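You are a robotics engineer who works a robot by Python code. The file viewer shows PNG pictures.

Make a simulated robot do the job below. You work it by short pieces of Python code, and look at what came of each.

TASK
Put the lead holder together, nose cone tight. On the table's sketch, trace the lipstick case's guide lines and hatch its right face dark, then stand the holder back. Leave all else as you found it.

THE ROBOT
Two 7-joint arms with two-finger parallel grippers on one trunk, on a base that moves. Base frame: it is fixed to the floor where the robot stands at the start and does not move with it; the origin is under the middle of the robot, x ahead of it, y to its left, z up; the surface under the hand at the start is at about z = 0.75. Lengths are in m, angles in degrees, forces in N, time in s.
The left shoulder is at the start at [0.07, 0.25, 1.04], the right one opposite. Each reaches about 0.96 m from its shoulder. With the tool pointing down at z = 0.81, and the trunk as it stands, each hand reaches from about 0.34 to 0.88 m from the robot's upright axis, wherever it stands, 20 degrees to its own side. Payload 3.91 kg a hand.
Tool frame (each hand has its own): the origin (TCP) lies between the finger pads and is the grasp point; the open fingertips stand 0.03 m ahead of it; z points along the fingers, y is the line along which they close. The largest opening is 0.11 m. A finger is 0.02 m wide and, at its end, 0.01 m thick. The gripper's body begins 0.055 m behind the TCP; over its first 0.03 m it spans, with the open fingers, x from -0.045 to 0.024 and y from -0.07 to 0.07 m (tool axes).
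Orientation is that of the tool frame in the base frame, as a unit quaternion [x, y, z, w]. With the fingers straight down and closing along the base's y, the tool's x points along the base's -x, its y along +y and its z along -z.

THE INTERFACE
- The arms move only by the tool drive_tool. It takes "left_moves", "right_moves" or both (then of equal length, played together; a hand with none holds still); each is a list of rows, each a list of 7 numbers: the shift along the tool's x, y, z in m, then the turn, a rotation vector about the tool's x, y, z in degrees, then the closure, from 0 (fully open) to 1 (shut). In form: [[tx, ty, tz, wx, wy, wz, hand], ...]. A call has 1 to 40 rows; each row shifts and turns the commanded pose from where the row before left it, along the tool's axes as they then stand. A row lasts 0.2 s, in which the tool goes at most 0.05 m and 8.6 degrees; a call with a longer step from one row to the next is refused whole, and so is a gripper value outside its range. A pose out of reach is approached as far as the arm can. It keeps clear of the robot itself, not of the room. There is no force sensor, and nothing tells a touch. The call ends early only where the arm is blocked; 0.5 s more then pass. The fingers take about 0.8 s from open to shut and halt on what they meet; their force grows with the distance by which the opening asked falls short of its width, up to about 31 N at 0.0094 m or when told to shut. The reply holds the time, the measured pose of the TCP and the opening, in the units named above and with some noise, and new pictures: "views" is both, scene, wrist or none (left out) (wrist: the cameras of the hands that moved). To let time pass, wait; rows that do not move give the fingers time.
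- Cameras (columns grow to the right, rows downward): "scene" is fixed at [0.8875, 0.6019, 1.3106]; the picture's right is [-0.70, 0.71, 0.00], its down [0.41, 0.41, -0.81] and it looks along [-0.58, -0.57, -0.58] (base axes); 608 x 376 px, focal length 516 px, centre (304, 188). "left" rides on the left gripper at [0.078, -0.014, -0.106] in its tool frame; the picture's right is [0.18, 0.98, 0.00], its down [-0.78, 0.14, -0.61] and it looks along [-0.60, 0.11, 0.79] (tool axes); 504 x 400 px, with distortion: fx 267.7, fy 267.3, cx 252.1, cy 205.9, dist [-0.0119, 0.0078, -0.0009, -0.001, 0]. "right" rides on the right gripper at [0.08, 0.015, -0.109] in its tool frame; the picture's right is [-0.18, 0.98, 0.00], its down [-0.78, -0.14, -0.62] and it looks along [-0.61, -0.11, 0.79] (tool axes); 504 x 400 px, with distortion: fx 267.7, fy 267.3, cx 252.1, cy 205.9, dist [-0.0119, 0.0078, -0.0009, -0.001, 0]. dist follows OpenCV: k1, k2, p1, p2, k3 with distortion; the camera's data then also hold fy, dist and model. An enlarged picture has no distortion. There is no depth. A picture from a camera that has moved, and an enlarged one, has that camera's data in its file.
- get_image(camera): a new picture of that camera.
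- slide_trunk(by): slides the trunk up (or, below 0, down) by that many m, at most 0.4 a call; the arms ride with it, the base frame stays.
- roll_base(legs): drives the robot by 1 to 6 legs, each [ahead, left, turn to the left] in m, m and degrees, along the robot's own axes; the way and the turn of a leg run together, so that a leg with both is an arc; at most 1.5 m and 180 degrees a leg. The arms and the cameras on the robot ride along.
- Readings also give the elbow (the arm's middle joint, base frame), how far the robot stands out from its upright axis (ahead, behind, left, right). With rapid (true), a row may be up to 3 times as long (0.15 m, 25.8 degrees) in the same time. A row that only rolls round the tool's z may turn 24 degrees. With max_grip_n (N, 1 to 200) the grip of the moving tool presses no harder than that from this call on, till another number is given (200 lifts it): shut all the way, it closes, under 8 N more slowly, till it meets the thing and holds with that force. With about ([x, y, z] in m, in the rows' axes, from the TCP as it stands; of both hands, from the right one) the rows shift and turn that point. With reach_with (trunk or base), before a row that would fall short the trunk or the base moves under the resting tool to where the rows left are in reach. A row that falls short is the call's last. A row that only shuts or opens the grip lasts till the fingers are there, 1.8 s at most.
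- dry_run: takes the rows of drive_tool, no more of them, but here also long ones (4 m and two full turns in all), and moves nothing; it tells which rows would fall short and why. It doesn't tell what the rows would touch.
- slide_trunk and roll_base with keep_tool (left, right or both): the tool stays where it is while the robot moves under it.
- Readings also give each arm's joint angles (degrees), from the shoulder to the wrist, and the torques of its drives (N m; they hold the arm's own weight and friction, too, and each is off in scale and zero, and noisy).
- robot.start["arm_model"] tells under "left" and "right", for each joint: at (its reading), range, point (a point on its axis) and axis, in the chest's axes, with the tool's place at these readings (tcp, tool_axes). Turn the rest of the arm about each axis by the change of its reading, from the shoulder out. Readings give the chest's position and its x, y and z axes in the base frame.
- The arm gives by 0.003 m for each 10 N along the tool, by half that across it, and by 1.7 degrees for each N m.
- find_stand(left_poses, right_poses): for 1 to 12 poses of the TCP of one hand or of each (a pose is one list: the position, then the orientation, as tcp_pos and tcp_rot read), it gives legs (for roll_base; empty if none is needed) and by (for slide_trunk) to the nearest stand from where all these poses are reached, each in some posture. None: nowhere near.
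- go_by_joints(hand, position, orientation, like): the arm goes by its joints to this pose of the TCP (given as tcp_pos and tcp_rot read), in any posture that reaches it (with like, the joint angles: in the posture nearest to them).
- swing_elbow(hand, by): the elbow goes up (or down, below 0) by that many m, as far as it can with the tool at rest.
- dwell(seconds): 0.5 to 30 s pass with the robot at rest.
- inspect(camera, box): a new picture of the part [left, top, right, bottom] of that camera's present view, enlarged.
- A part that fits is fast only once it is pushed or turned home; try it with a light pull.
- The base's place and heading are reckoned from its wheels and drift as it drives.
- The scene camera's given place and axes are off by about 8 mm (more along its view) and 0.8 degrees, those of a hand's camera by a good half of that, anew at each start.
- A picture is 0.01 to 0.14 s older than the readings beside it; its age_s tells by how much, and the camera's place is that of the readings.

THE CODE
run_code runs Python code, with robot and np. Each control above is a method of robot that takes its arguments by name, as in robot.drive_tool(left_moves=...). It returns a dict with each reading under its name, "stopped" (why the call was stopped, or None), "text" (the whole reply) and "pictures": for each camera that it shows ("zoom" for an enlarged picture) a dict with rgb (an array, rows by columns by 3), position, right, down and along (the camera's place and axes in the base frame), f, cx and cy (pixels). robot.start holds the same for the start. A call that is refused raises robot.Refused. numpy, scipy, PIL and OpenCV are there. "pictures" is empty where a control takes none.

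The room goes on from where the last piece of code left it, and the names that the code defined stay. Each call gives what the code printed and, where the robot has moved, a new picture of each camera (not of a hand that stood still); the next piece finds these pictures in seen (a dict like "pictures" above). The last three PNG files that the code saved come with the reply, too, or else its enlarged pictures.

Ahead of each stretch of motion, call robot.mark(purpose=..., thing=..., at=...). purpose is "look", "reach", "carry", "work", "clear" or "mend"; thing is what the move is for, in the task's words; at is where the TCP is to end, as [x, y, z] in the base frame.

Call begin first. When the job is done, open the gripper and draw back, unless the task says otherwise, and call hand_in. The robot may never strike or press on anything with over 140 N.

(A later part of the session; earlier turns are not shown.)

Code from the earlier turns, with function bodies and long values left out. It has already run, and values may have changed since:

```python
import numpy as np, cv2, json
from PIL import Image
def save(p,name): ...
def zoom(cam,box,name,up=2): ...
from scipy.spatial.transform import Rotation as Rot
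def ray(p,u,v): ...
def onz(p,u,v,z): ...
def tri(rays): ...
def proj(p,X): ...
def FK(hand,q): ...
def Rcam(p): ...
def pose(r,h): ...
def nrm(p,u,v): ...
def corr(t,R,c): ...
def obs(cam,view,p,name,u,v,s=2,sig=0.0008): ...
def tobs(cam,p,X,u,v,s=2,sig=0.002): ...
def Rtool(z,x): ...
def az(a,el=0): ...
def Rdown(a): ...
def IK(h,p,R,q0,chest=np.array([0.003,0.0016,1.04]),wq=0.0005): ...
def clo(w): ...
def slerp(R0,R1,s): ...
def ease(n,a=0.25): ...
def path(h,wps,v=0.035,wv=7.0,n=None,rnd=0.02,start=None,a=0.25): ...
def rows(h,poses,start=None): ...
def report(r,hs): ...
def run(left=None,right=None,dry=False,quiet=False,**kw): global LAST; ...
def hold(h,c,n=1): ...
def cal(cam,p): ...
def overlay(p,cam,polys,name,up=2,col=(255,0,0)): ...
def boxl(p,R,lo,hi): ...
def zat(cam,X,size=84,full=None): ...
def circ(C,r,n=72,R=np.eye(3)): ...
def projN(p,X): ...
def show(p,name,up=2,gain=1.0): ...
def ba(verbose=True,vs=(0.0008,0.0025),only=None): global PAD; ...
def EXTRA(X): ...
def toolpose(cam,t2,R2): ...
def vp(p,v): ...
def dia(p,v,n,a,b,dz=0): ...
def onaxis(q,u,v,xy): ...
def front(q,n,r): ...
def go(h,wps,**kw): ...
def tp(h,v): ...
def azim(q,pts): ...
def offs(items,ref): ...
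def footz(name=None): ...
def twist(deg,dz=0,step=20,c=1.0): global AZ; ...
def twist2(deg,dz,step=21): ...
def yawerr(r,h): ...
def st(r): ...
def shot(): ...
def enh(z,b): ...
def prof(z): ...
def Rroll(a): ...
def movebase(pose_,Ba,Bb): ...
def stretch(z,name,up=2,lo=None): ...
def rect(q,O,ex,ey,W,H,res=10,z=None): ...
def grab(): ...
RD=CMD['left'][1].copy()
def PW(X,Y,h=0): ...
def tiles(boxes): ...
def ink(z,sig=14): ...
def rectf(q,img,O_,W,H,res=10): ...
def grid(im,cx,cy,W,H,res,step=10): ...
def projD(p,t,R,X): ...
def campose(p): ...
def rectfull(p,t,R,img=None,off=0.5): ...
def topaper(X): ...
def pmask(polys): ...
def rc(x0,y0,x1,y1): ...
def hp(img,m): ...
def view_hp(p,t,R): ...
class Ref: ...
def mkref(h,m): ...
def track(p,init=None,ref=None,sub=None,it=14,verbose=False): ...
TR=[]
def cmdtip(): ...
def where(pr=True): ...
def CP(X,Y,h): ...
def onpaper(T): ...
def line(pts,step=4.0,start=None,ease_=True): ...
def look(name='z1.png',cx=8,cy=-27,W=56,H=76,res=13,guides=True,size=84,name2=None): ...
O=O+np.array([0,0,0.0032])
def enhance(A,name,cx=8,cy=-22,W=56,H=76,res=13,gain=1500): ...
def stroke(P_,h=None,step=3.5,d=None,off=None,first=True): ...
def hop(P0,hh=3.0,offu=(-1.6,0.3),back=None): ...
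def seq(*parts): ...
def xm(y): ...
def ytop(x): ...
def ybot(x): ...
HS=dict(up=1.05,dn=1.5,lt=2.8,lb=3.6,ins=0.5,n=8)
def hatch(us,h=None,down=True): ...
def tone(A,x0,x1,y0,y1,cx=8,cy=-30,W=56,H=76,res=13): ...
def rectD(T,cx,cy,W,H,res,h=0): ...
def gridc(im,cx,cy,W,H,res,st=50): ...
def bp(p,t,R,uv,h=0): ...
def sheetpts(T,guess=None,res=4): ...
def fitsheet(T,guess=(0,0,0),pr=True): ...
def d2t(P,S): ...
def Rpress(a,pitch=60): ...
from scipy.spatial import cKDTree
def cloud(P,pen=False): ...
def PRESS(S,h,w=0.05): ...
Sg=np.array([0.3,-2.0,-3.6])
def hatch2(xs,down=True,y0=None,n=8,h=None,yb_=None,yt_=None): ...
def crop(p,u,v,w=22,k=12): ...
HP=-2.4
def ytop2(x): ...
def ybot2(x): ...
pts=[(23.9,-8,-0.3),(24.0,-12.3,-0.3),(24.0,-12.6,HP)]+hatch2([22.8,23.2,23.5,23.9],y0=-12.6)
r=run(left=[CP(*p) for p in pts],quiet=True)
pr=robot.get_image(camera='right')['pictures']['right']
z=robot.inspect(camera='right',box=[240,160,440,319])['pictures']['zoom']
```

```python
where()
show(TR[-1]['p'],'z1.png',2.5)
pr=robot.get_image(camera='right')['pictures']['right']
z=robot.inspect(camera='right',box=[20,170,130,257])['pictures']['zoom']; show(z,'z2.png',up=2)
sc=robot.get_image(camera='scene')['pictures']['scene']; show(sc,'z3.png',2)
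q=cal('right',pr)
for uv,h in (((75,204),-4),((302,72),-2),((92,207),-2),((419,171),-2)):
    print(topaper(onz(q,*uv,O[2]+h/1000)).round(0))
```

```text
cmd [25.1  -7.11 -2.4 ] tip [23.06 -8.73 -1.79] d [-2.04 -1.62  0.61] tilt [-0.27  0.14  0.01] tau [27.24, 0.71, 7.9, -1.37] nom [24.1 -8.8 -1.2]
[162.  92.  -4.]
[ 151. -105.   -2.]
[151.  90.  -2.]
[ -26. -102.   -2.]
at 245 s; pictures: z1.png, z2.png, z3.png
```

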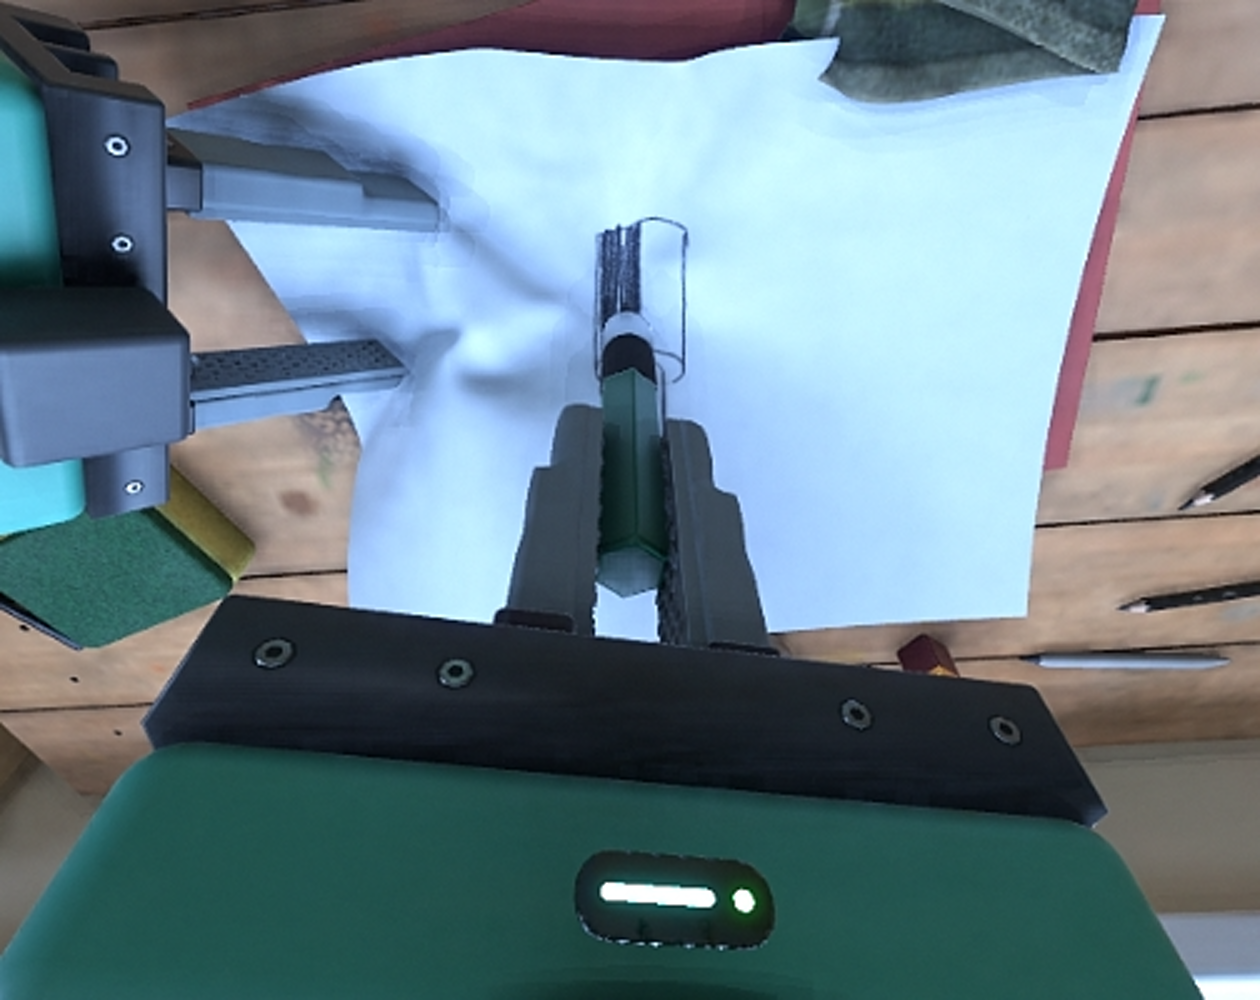

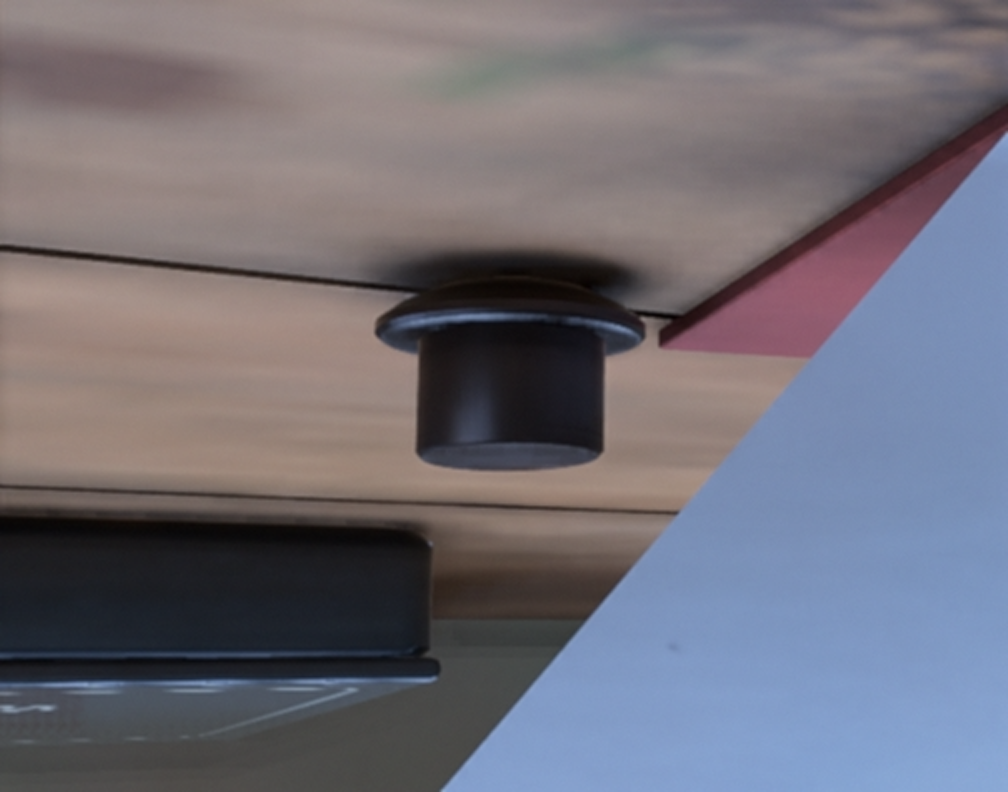

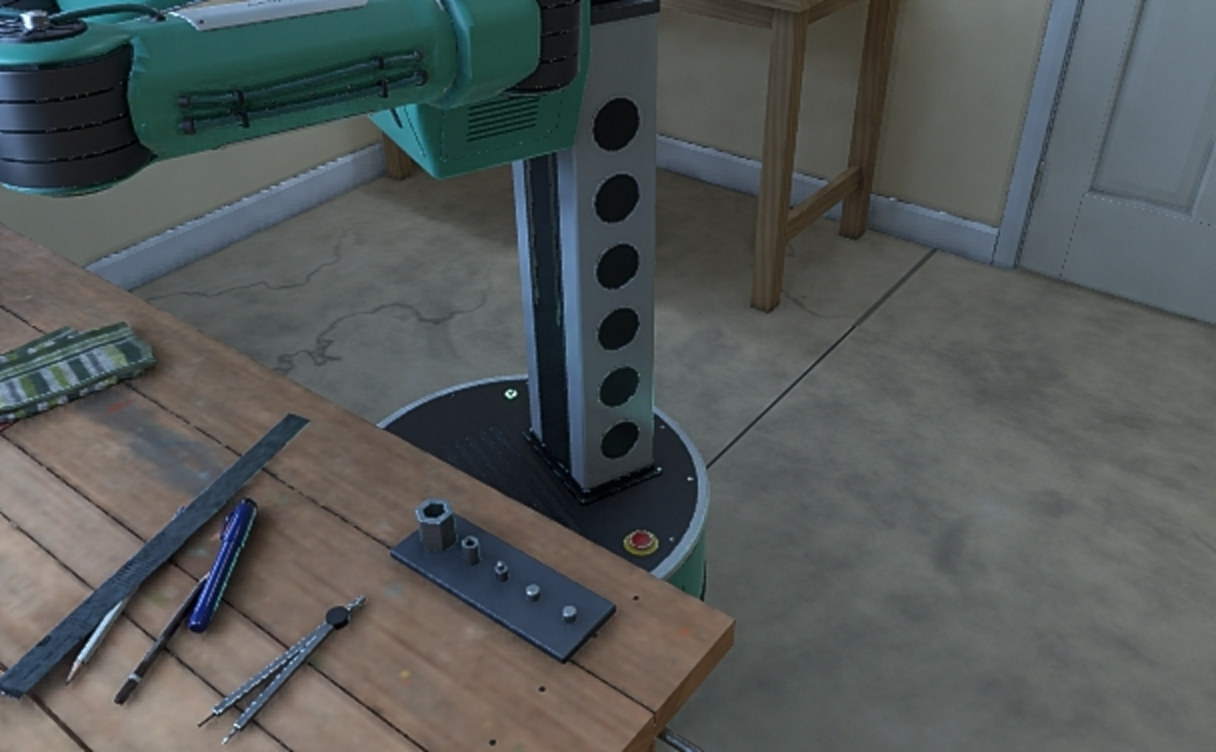

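```python
robot.mark(purpose='mend',thing='sketch sheet',at=[float(x) for x in CP(20,-24,-2.2)[0]])
a=np.array([25.1,-7.1,-2.4]); b=np.array([20.5,-23,-2.2])
r=run(left=[CP(*(a+(b-a)*s)) for s in ease(10,0.25)],quiet=True)
print(r['left_joint torques'],r['right_joint torques'])
where(); show(TR[-1]['p'],'z1.png',2.5)
pr=robot.get_image(camera='right')['pictures']['right']; show(pr,'z2.png',2.5)
```

```text
[26.34, -2.34, 7.73, 0.2, 0.59, -0.43, 0.02] [20.89, 0.13, 5.0, -1.29, -0.35, -0.42, -0.04]
cmd [ 20.5 -23.   -2.2] tip [ 18.51 -20.    -3.13] d [-1.99  3.   -0.93] tilt [-0.07 -1.05  0.03] tau [26.34, -2.34, 7.73, 0.2] nom [ 20.1 -20.5  -1.2]
at 247 s; pictures: scene, left, z1.png, z2.png
```

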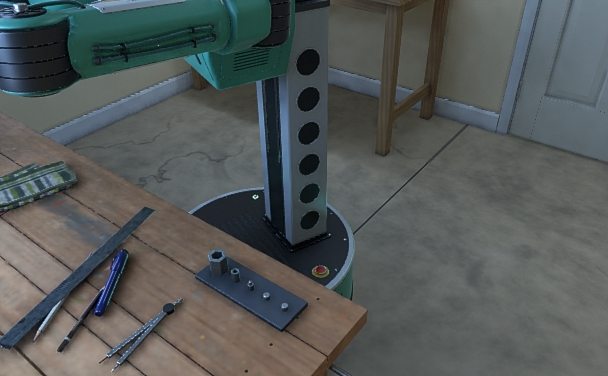

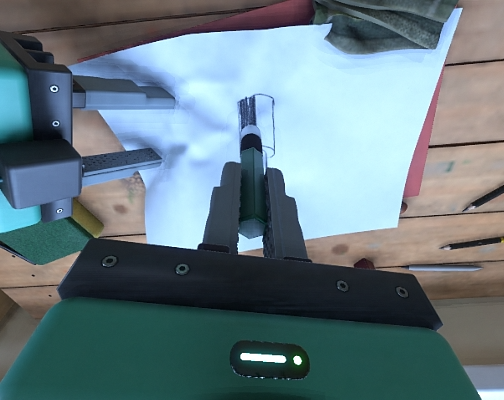

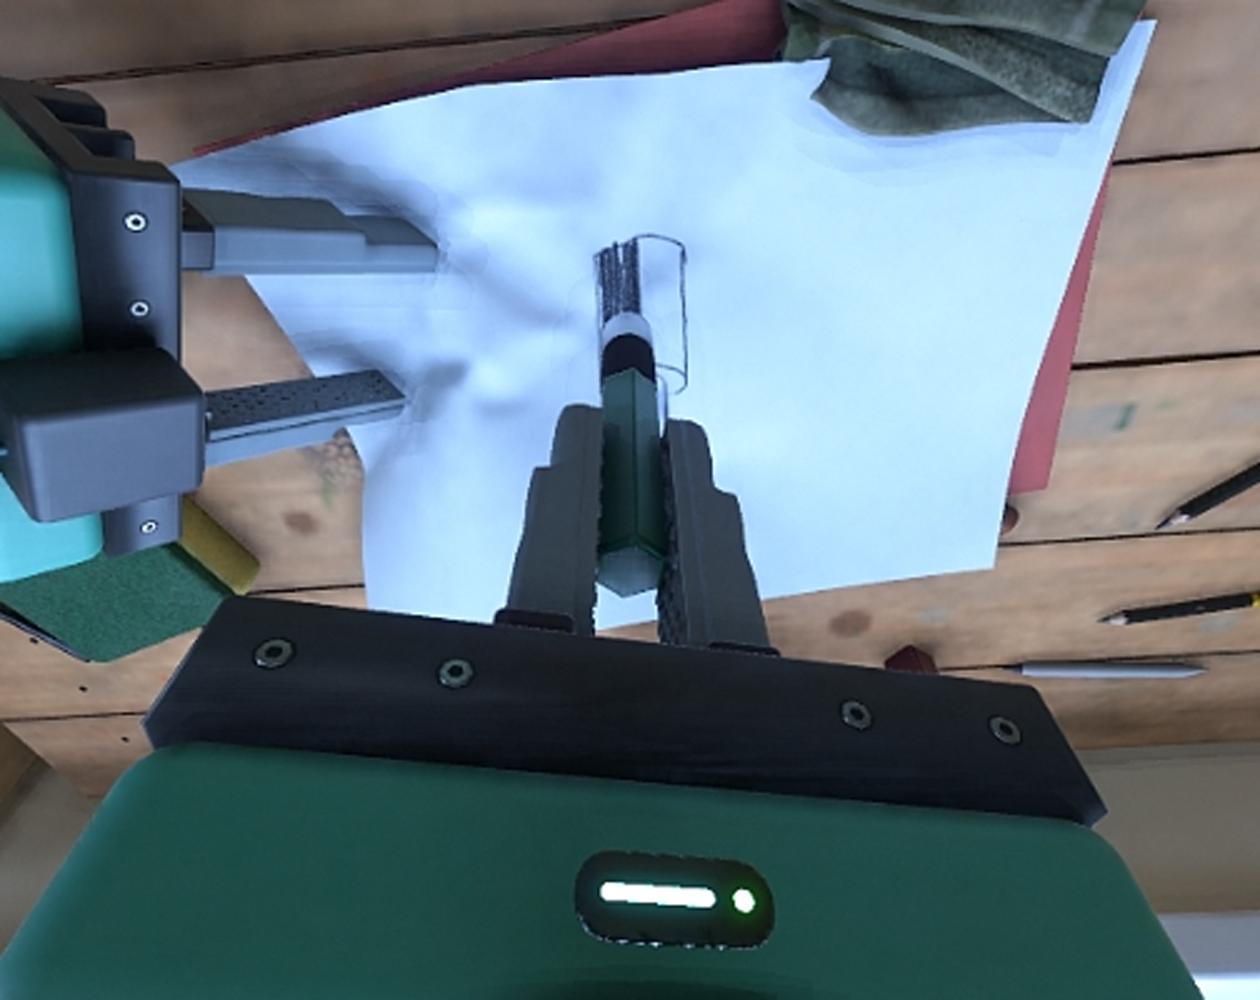

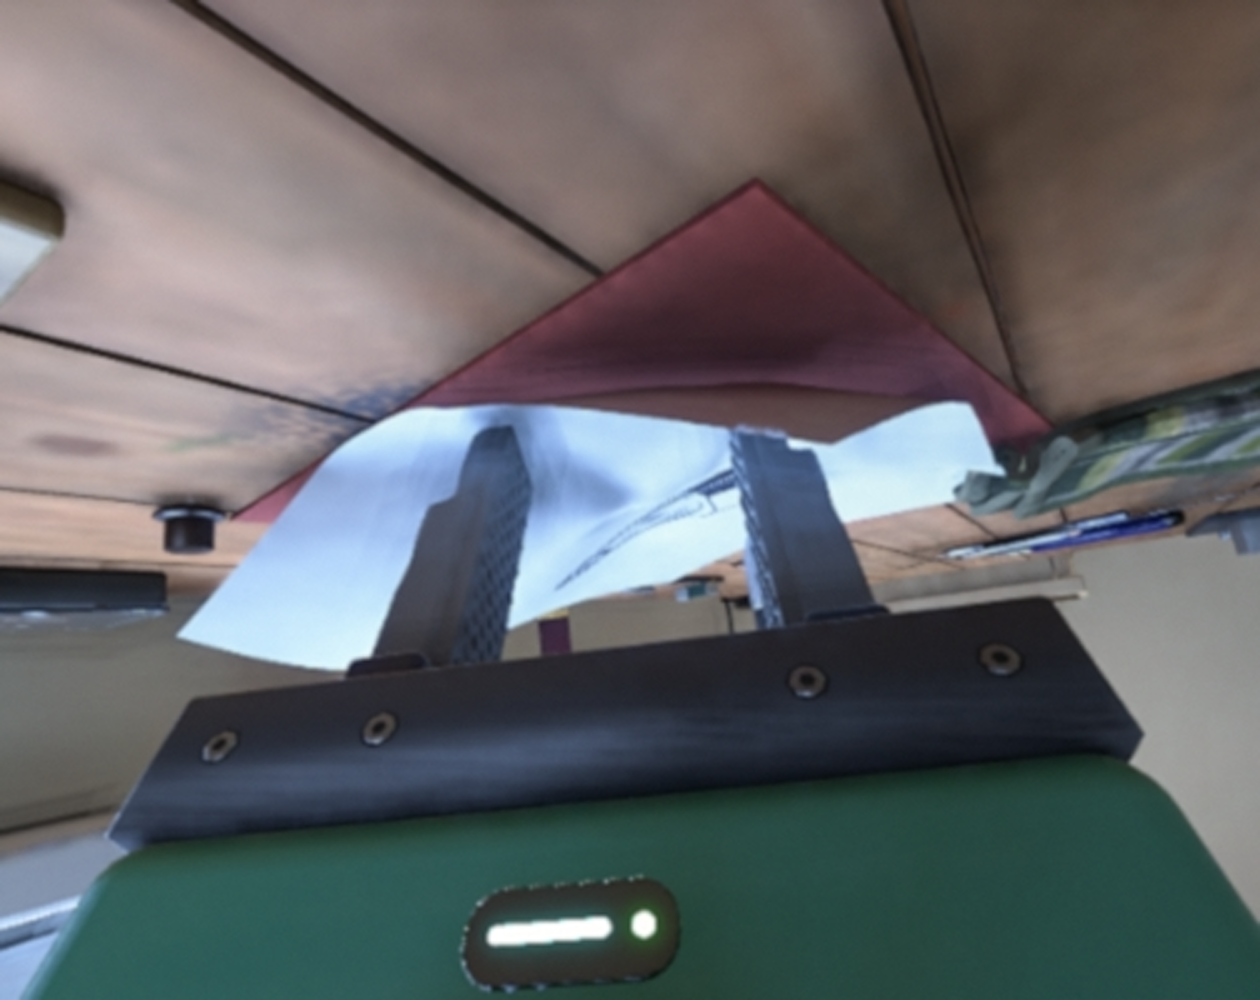

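```python
robot.mark(purpose='mend',thing='sketch sheet',at=[float(x) for x in CP(20,-21,60)[0]])
r=run(left=[CP(20,-21.5,2),CP(20,-21,14),CP(20,-21,32),CP(20,-21,50),CP(20,-21,60)],quiet=True)
print(r['left_joint torques'],r['right_joint torques'])
```

```text
[28.51, 0.04, 9.17, -0.39, 0.12, -0.05, 0.02] [20.58, -0.08, 4.24, -2.04, -0.35, -0.42, -0.04]
at 249 s; pictures: scene, left
```

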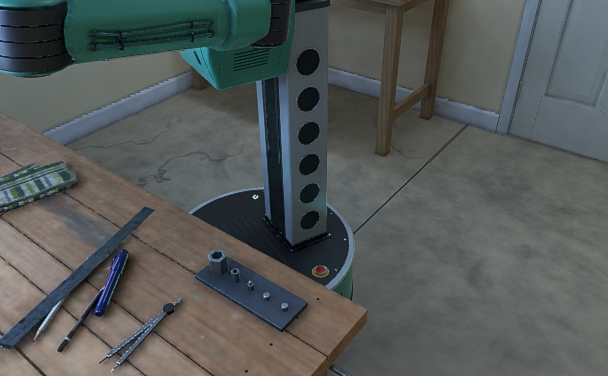

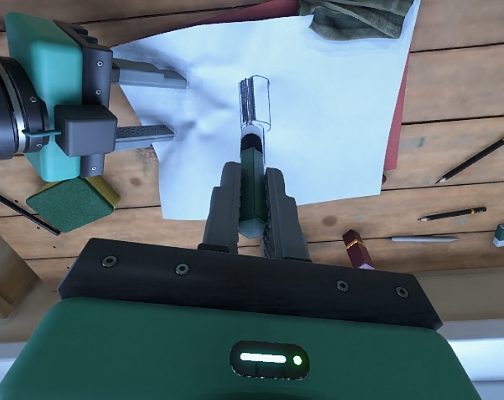

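```python
where(); show(TR[-1]['p'],'z1.png',2.5)
pr=robot.get_image(camera='right')['pictures']['right']; show(pr,'z2.png',2.5)
Image.fromarray(gridc(rectD(TR[-1],0,20,480,380,2.3),0,20,480,380,2.3)).save('z3.png')
```

```text
cmd [ 20. -21.  60.] tip [ 17.48 -19.51  56.75] d [-2.52  1.49 -3.25] tilt [0.13 0.02 0.07] tau [28.51, 0.04, 9.17, -0.39] nom [ 18.6 -19.5  59.4]
at 249 s; pictures: z1.png, z2.png, z3.png
```

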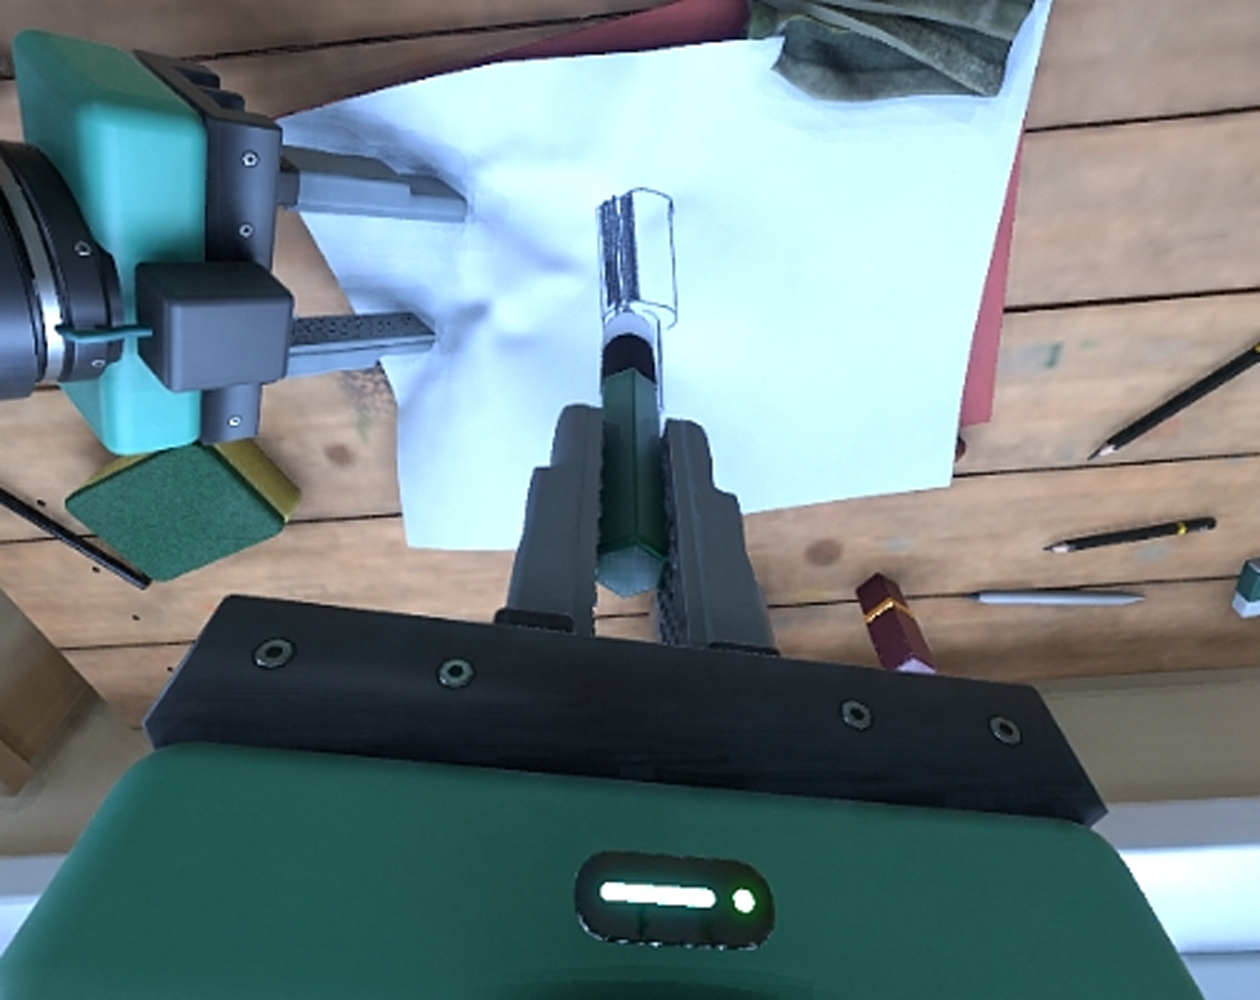

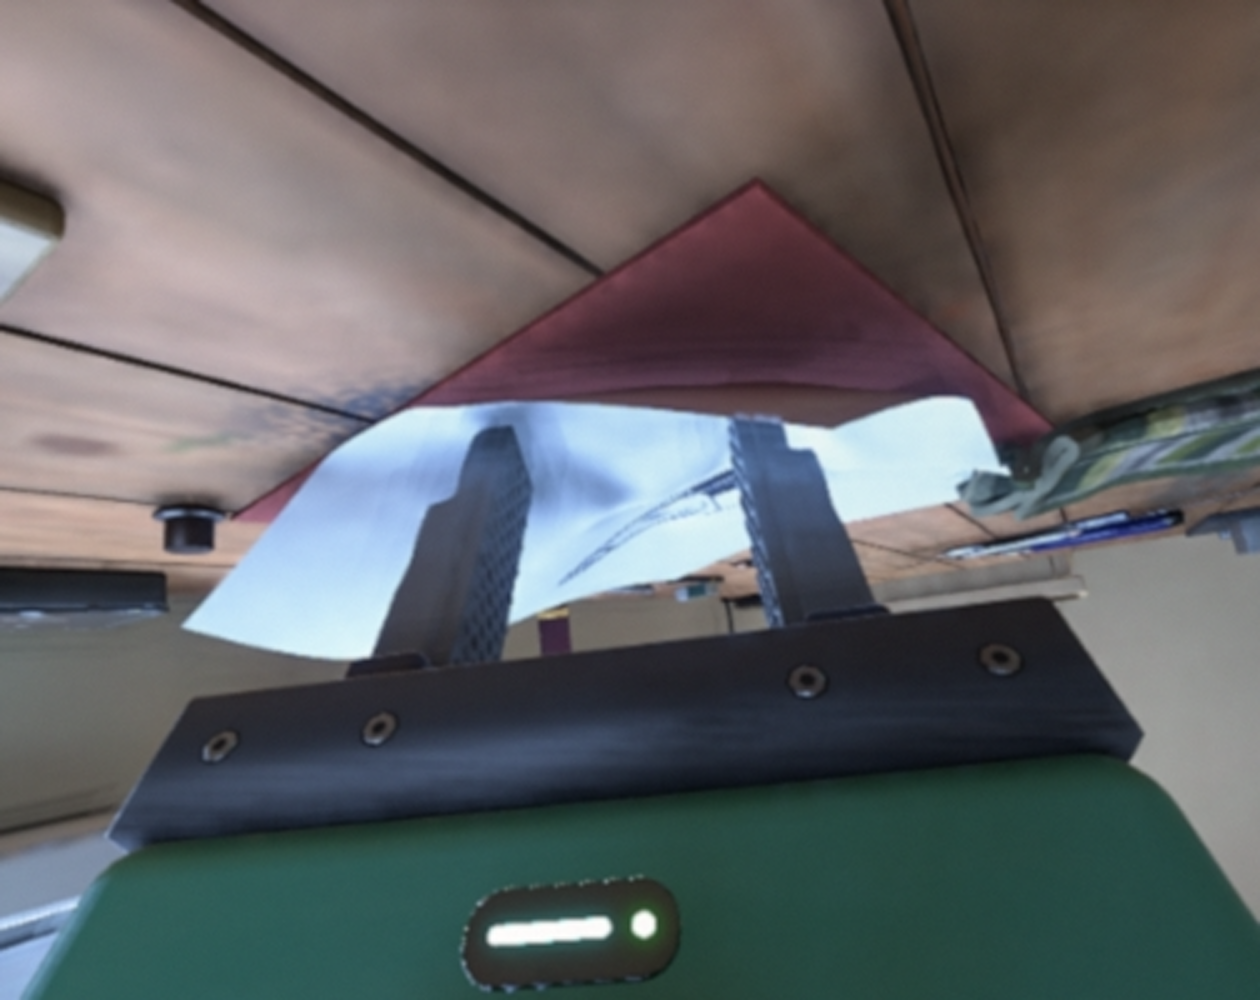

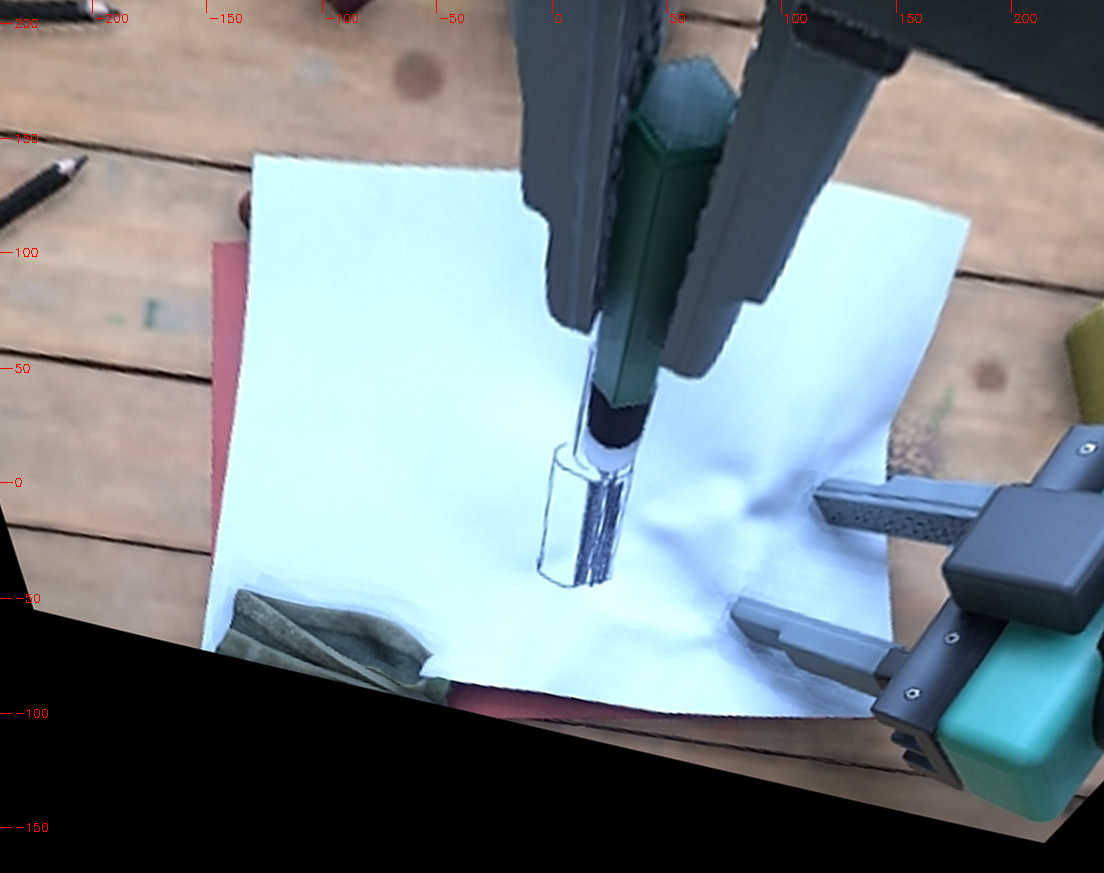

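```python
tg=PRESS(Sg,26)
robot.mark(purpose='mend',thing='sketch sheet',at=[float(x) for x in tg[0]])
r=run(right=[PRESS(Sg,h) for h in (-3,-1,0.5,2,4,8,14,21,26)])
```

```text
right p [ 0.8816 -0.5293  0.8072] err mm [-0.5 -1.3 -0.9] deg [0.15 0.18 0.1 ] w 0.0502 
   q [79.7, 18.4, -82.9, 61.4, 109.4, -60.3, -50.6] tau [27.55, -0.63, 9.63, -0.97, 0.52, 0.53, -0.11] elb [0.4999, -0.8009, 0.9665]
t 251.3 stopped None chest [0.1588, -0.343, 1.0352]
at 251 s; pictures: scene, right
```

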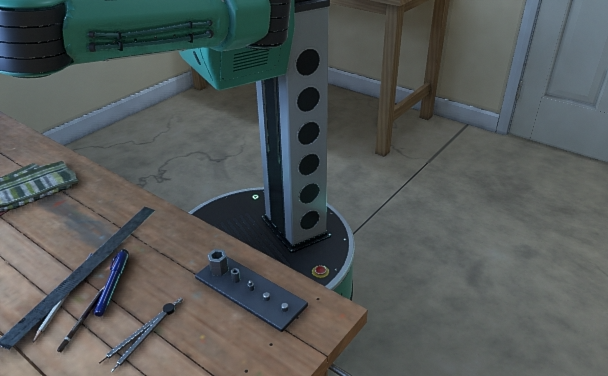

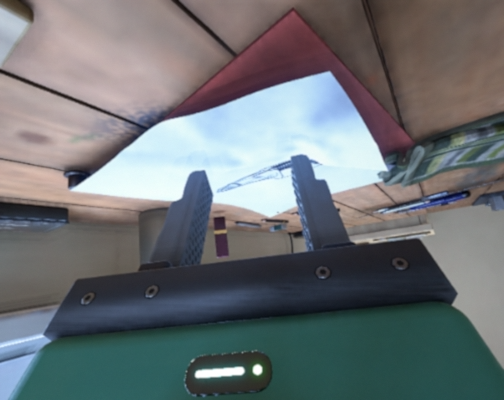

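```python
where(); show(TR[-1]['p'],'z1.png',2.5)
pr=robot.get_image(camera='right')['pictures']['right']; show(pr,'z2.png',2.5)
Image.fromarray(gridc(rectD(TR[-1],0,20,480,380,2.3),0,20,480,380,2.3)).save('z3.png')
```

```text
cmd [ 20. -21.  60.] tip [ 17.37 -19.12  58.3 ] d [-2.63  1.88 -1.7 ] tilt [-0.18  0.52 -0.1 ] tau [28.9, -0.53, 9.62, -0.35] nom [ 19.3 -19.4  58.7]
at 251 s; pictures: z1.png, z2.png, z3.png
```

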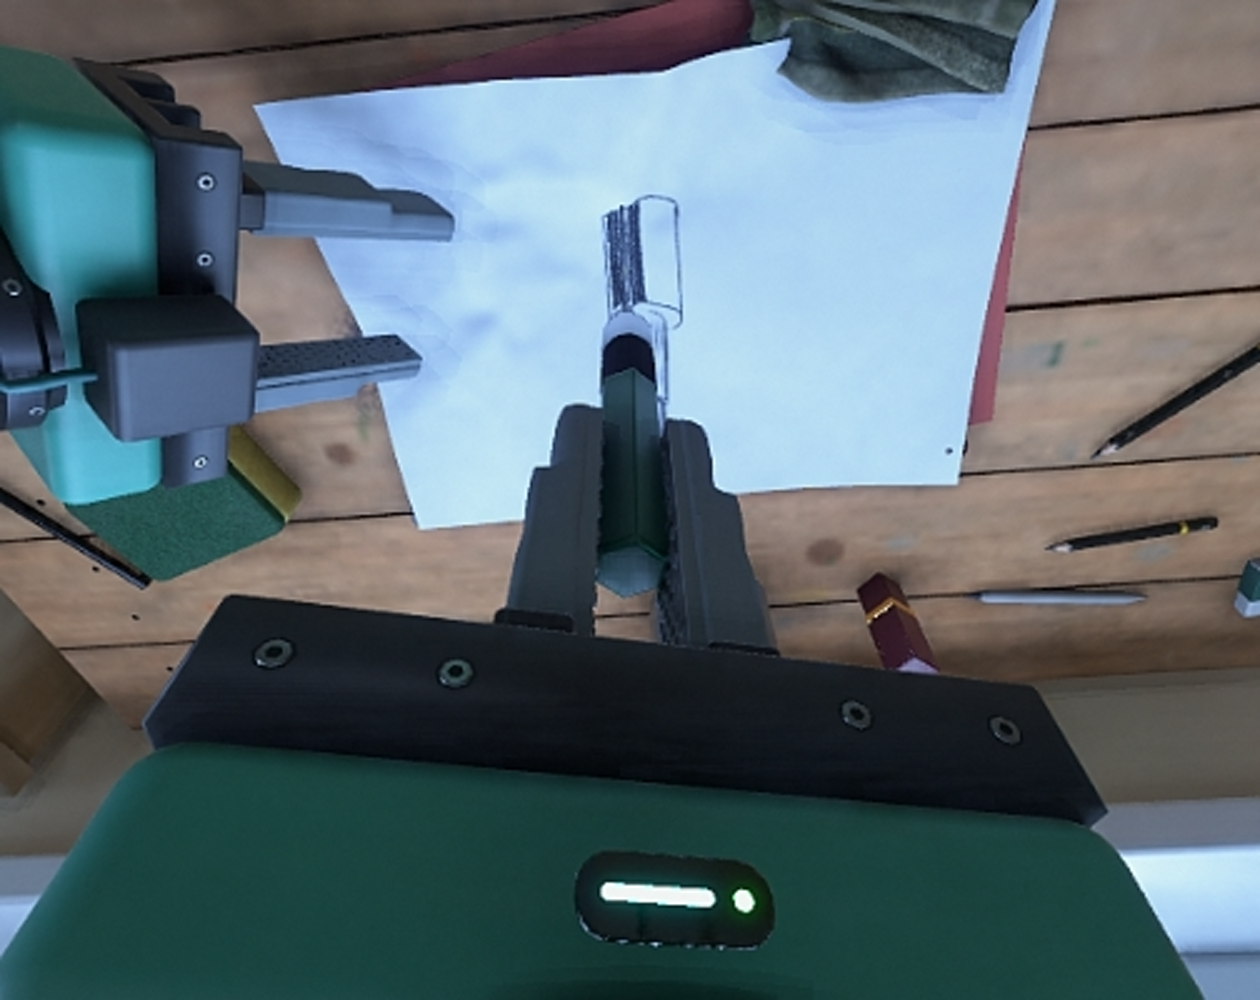

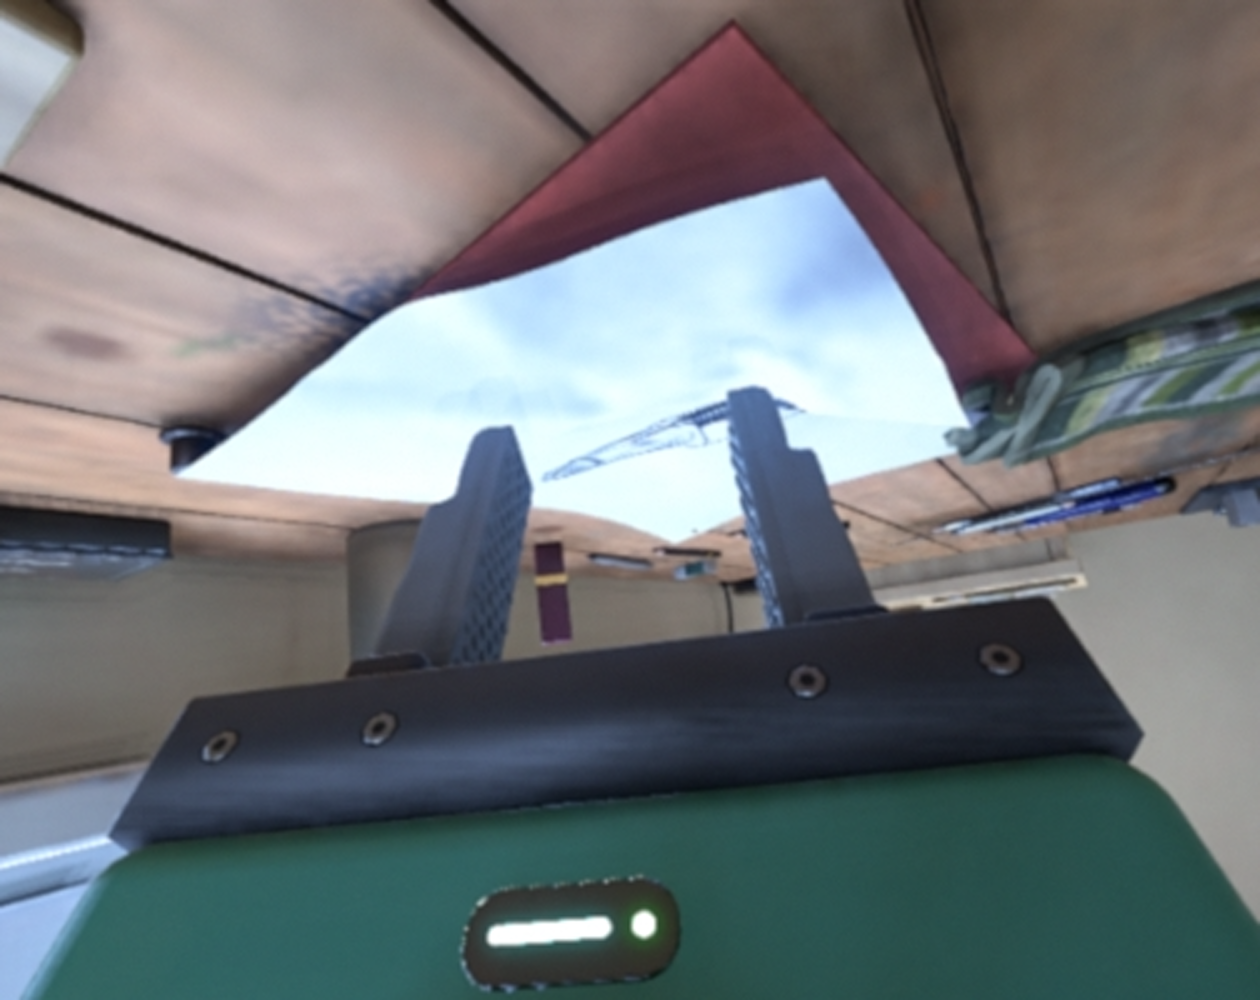

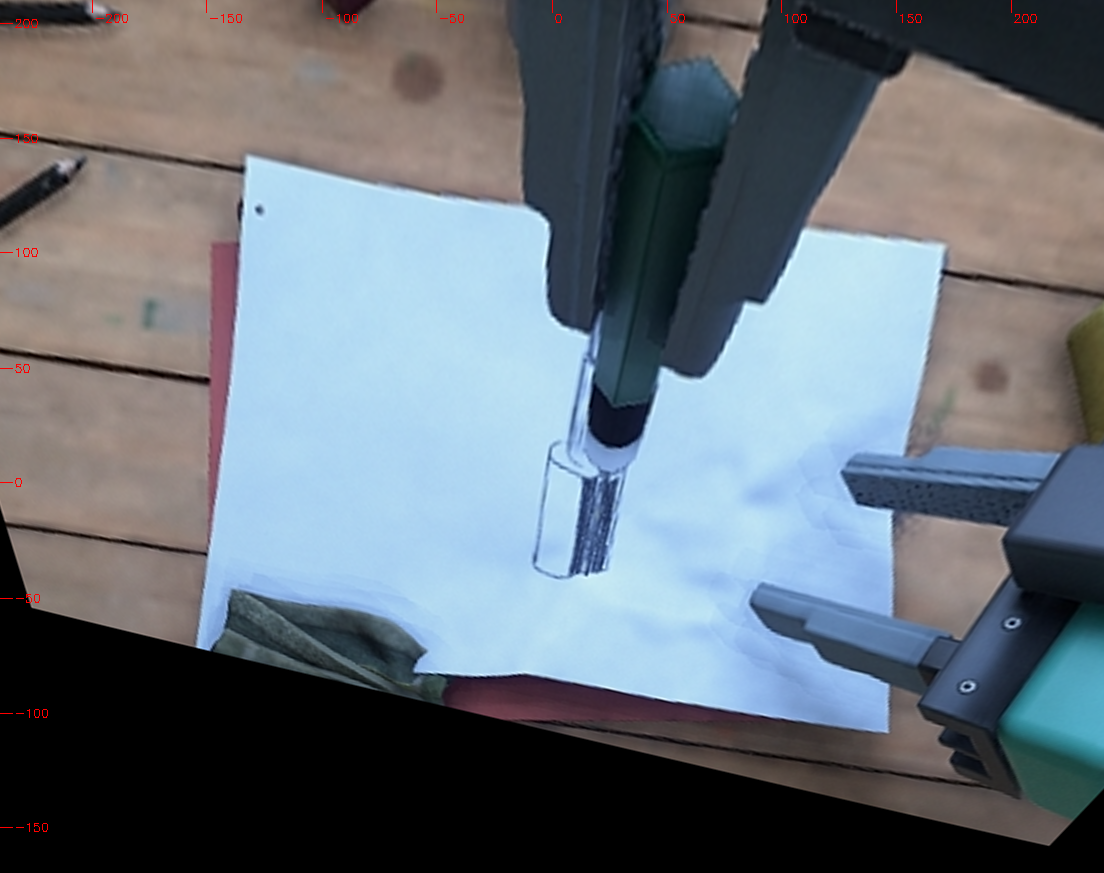

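```python
z=robot.inspect(camera='left',box=[214,68,298,135])['pictures']['zoom']; show(z,'z1.png',up=2)
z=robot.inspect(camera='right',box=[130,50,420,280])['pictures']['zoom']; show(z,'z2.png',up=2,gain=0.9)
z=robot.inspect(camera='left',box=[335,145,419,212])['pictures']['zoom']; show(z,'z3.png',up=2)
am=robot.start['arm_model']['right']; print(am)
```

```text
{'at': [89.61, 11.29, -64.5, 86.18, 87.6, -115.29, 74.25], 'range': [[-66.0, 170.0], [-23.0, 147.0], [-147.0, 147.0], [2.0, 144.0], [-164.0, 164.0], [-115.0, 115.0], [-172.0, 172.0]], 'point': [[0.0659, -0.1761, 0.0003], [0.0659, -0.2517, 0.0002], [0.1836, -0.2752, -0.0002], [0.4618, -0.3123, 0.0075], [0.5098, -0.2145, 0.0578], [0.571, 0.0043, 0.1661], [0.5713, 0.0044, 0.1111]], 'axis': [[0.0, -1.0, -0.0016], [-0.003, 0.0016, -1.0], [0.9807, -0.1957, -0.0032], [-0.0816, -0.4237, 0.9021], [0.2429, 0.8694, 0.4303], [0.9624, -0.2717, 0.0058], [0.0065, 0.0017, -1.0]], 'slides': [False, False, False, False, False, False, False], 'tcp': [0.5722, 0.0046, -0.0239], 'tool_axes': [[-1.0, 0.0004, -0.0065], [0.0003, 1.0, 0.0018], [0.0065, 0.0017, -1.0]]}
at 251 s; pictures: z1.png, z2.png, z3.png
```

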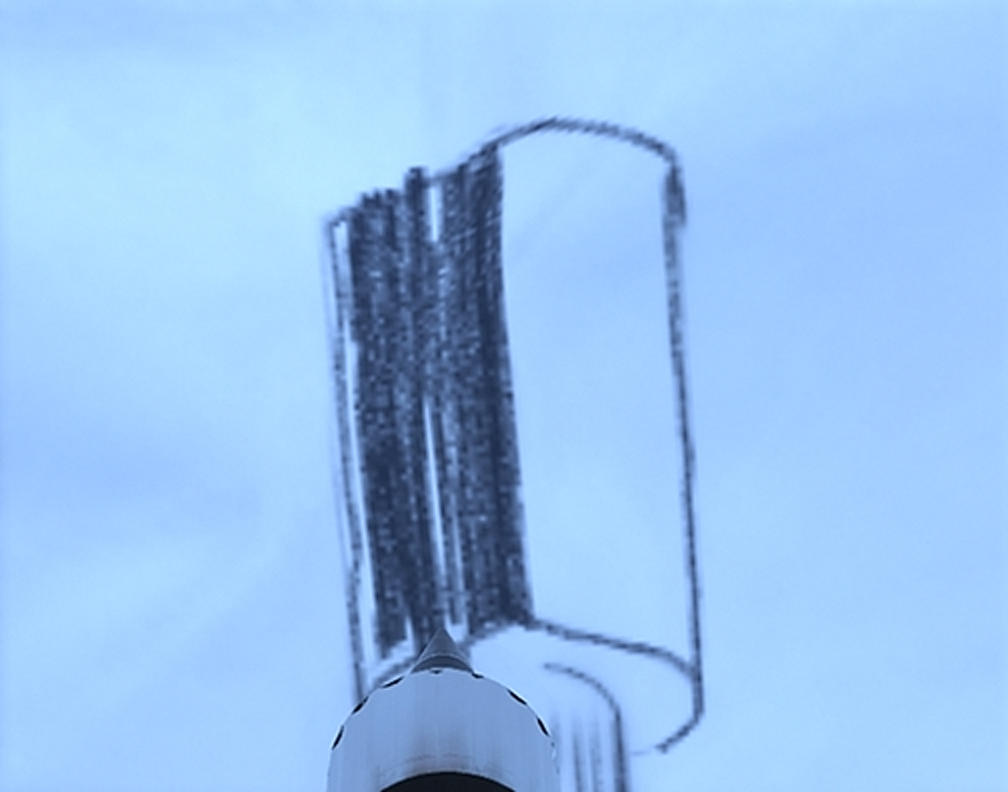

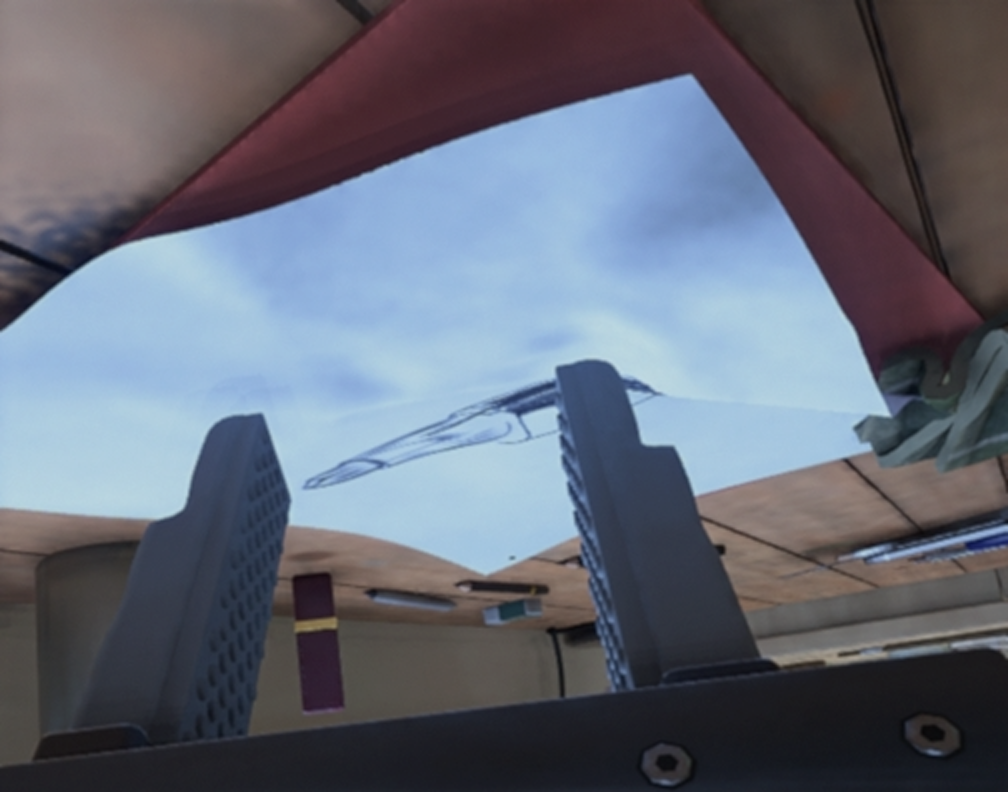

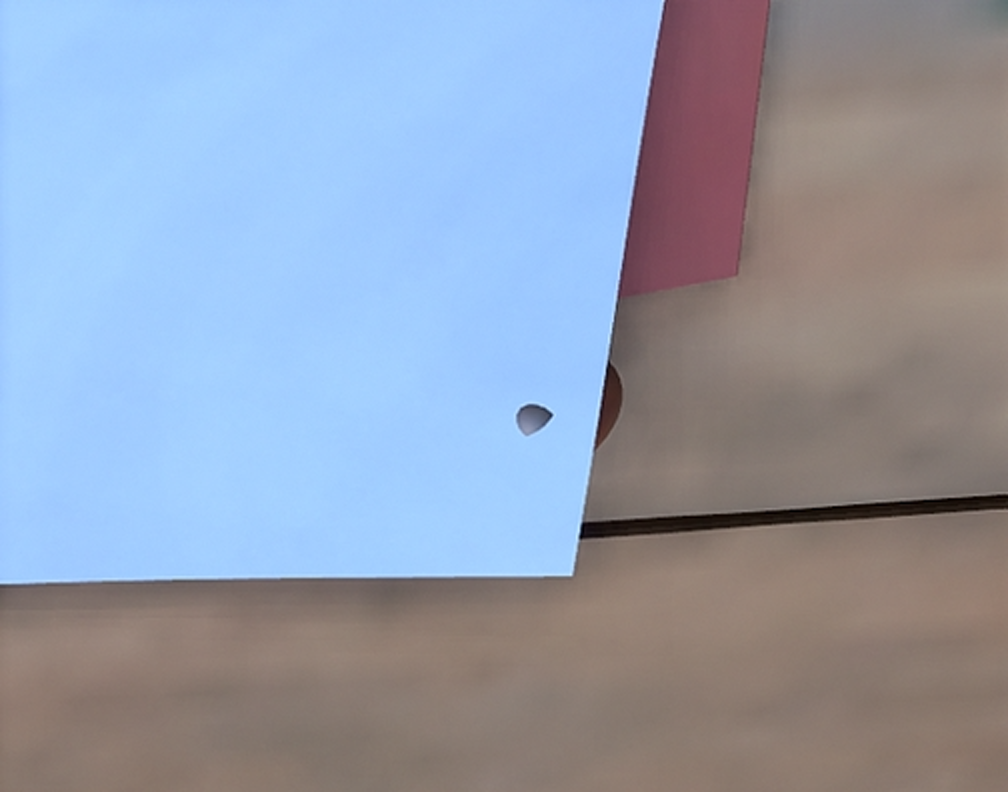

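```python
for P in ([np.array([0.78,-0.33,1.20]),RD,1.0],[np.array([0.80,-0.33,1.14]),RD,1.0],[np.array([0.80,-0.25,1.10]),Rdown(160),1.0]):
    run(left=go('left',[P]),dry=True)
def FT(X,Y,h,a,pitch,w,roll=0):
    """pose with the lower fingertip corner at paper (X,Y,h)"""
    R=Rpress(a,pitch); p=PW(X,Y,h)-R@np.array([0.008,0,0.029])
    if roll: R=R@Rot.from_euler('z',roll,degrees=True).as_matrix()
    return [p,R,clo(w)]
for P in (FT(-65,15,0,44,52,.05),FT(-127,113,0,30,48,.04),FT(155,104,0,15,48,.04),FT(155,104,0,35,45,.04),FT(-127,113,0,45,45,.04)):
    run(right=go('right',[P]),dry=True)
```

```text
11 rows; every row is in reach
9 rows; every row is in reach
9 rows; every row is in reach
7 rows; every row is in reach
10 rows; right hand would fall short: row 5, 6, 7, 8, 9, 10 (row 5: the arm would meet the other arm; short by 0.009 m and 1.0 degrees; another posture of the arm reaches the last pose; with reach_with the robot looks for a place from which the rows are in reach)
10 rows; every row is in reach
7 rows; every row is in reach
10 rows; right hand would fall short: row 6, 7, 8, 9, 10 (row 6: the arm would meet the other arm; short by 0.033 m and 3.0 degrees; another posture of the arm reaches the last pose; with reach_with the robot looks for a place from which the rows are in reach)
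at 251 s; pictures: scene
```

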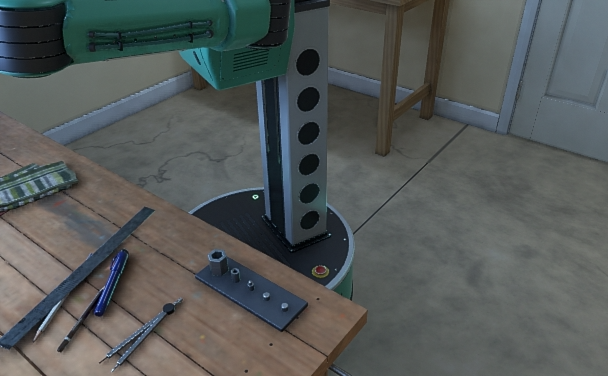

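```python
WATCH=[np.array([0.79,-0.32,1.19]),RD,1.0]
pl=go('left',[WATCH],v=0.045)
hov=FT(-65,15,12,44,52,.05)
pr_=hold('right',4)+go('right',[FT(20,-5,36,55,52,.05),hov],v=0.03)
print(len(pl),len(pr_))
n=max(len(pl),len(pr_)); print([round(1000*cKDTree(cloud(pl[min(i,len(pl)-1)],True)).query(cloud(pr_[min(i,len(pr_)-1)]))[0].min()) for i in range(n)])
robot.mark(purpose='mend',thing='sketch sheet',at=[float(x) for x in hov[0]])
r=run(left=pl,right=pr_)
where(); show(TR[-1]['p'],'z1.png',2.5)
pr=robot.get_image(camera='right')['pictures']['right']; show(pr,'z2.png',2.5)
```

```text
8 9
[77, 95, 77, 73, 77, 91, 101, 92, 84]
left p [ 0.7901 -0.3198  1.1915] err mm [0.1 0.2 1.5] deg [-0.11  0.01  0.39] w 0.0143 
   q [128.0, 28.7, -98.8, 74.0, 119.7, -108.1, 54.7] tau [23.61, -3.74, 9.1, -3.53, 0.04, -0.04, 0.03] elb [0.6037, -0.0203, 1.2601]
right p [ 0.8807 -0.3468  0.7938] err mm [-0.2 -0.2 -0.7] deg [-0.13  0.06 -0.05] w 0.0496 
   q [86.1, 2.4, -98.6, 67.4, 83.2, -42.7, 10.2] tau [26.28, -0.97, 10.03, -2.53, 0.03, 0.71, -0.12] elb [0.5475, -0.6993, 1.0106]
t 254.2 stopped None chest [0.1581, -0.3424, 1.0395]
cmd [-109.1   -75.45  306.35] tip [-109.06  -71.    306.06] d [ 0.05  4.44 -0.29] tilt [-0.13  0.82  0.02] tau [23.61, -3.74, 9.1, -3.53] nom [-109.4  -76.8  308.4]
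at 254 s; pictures: scene, right, left, z1.png, z2.png
```

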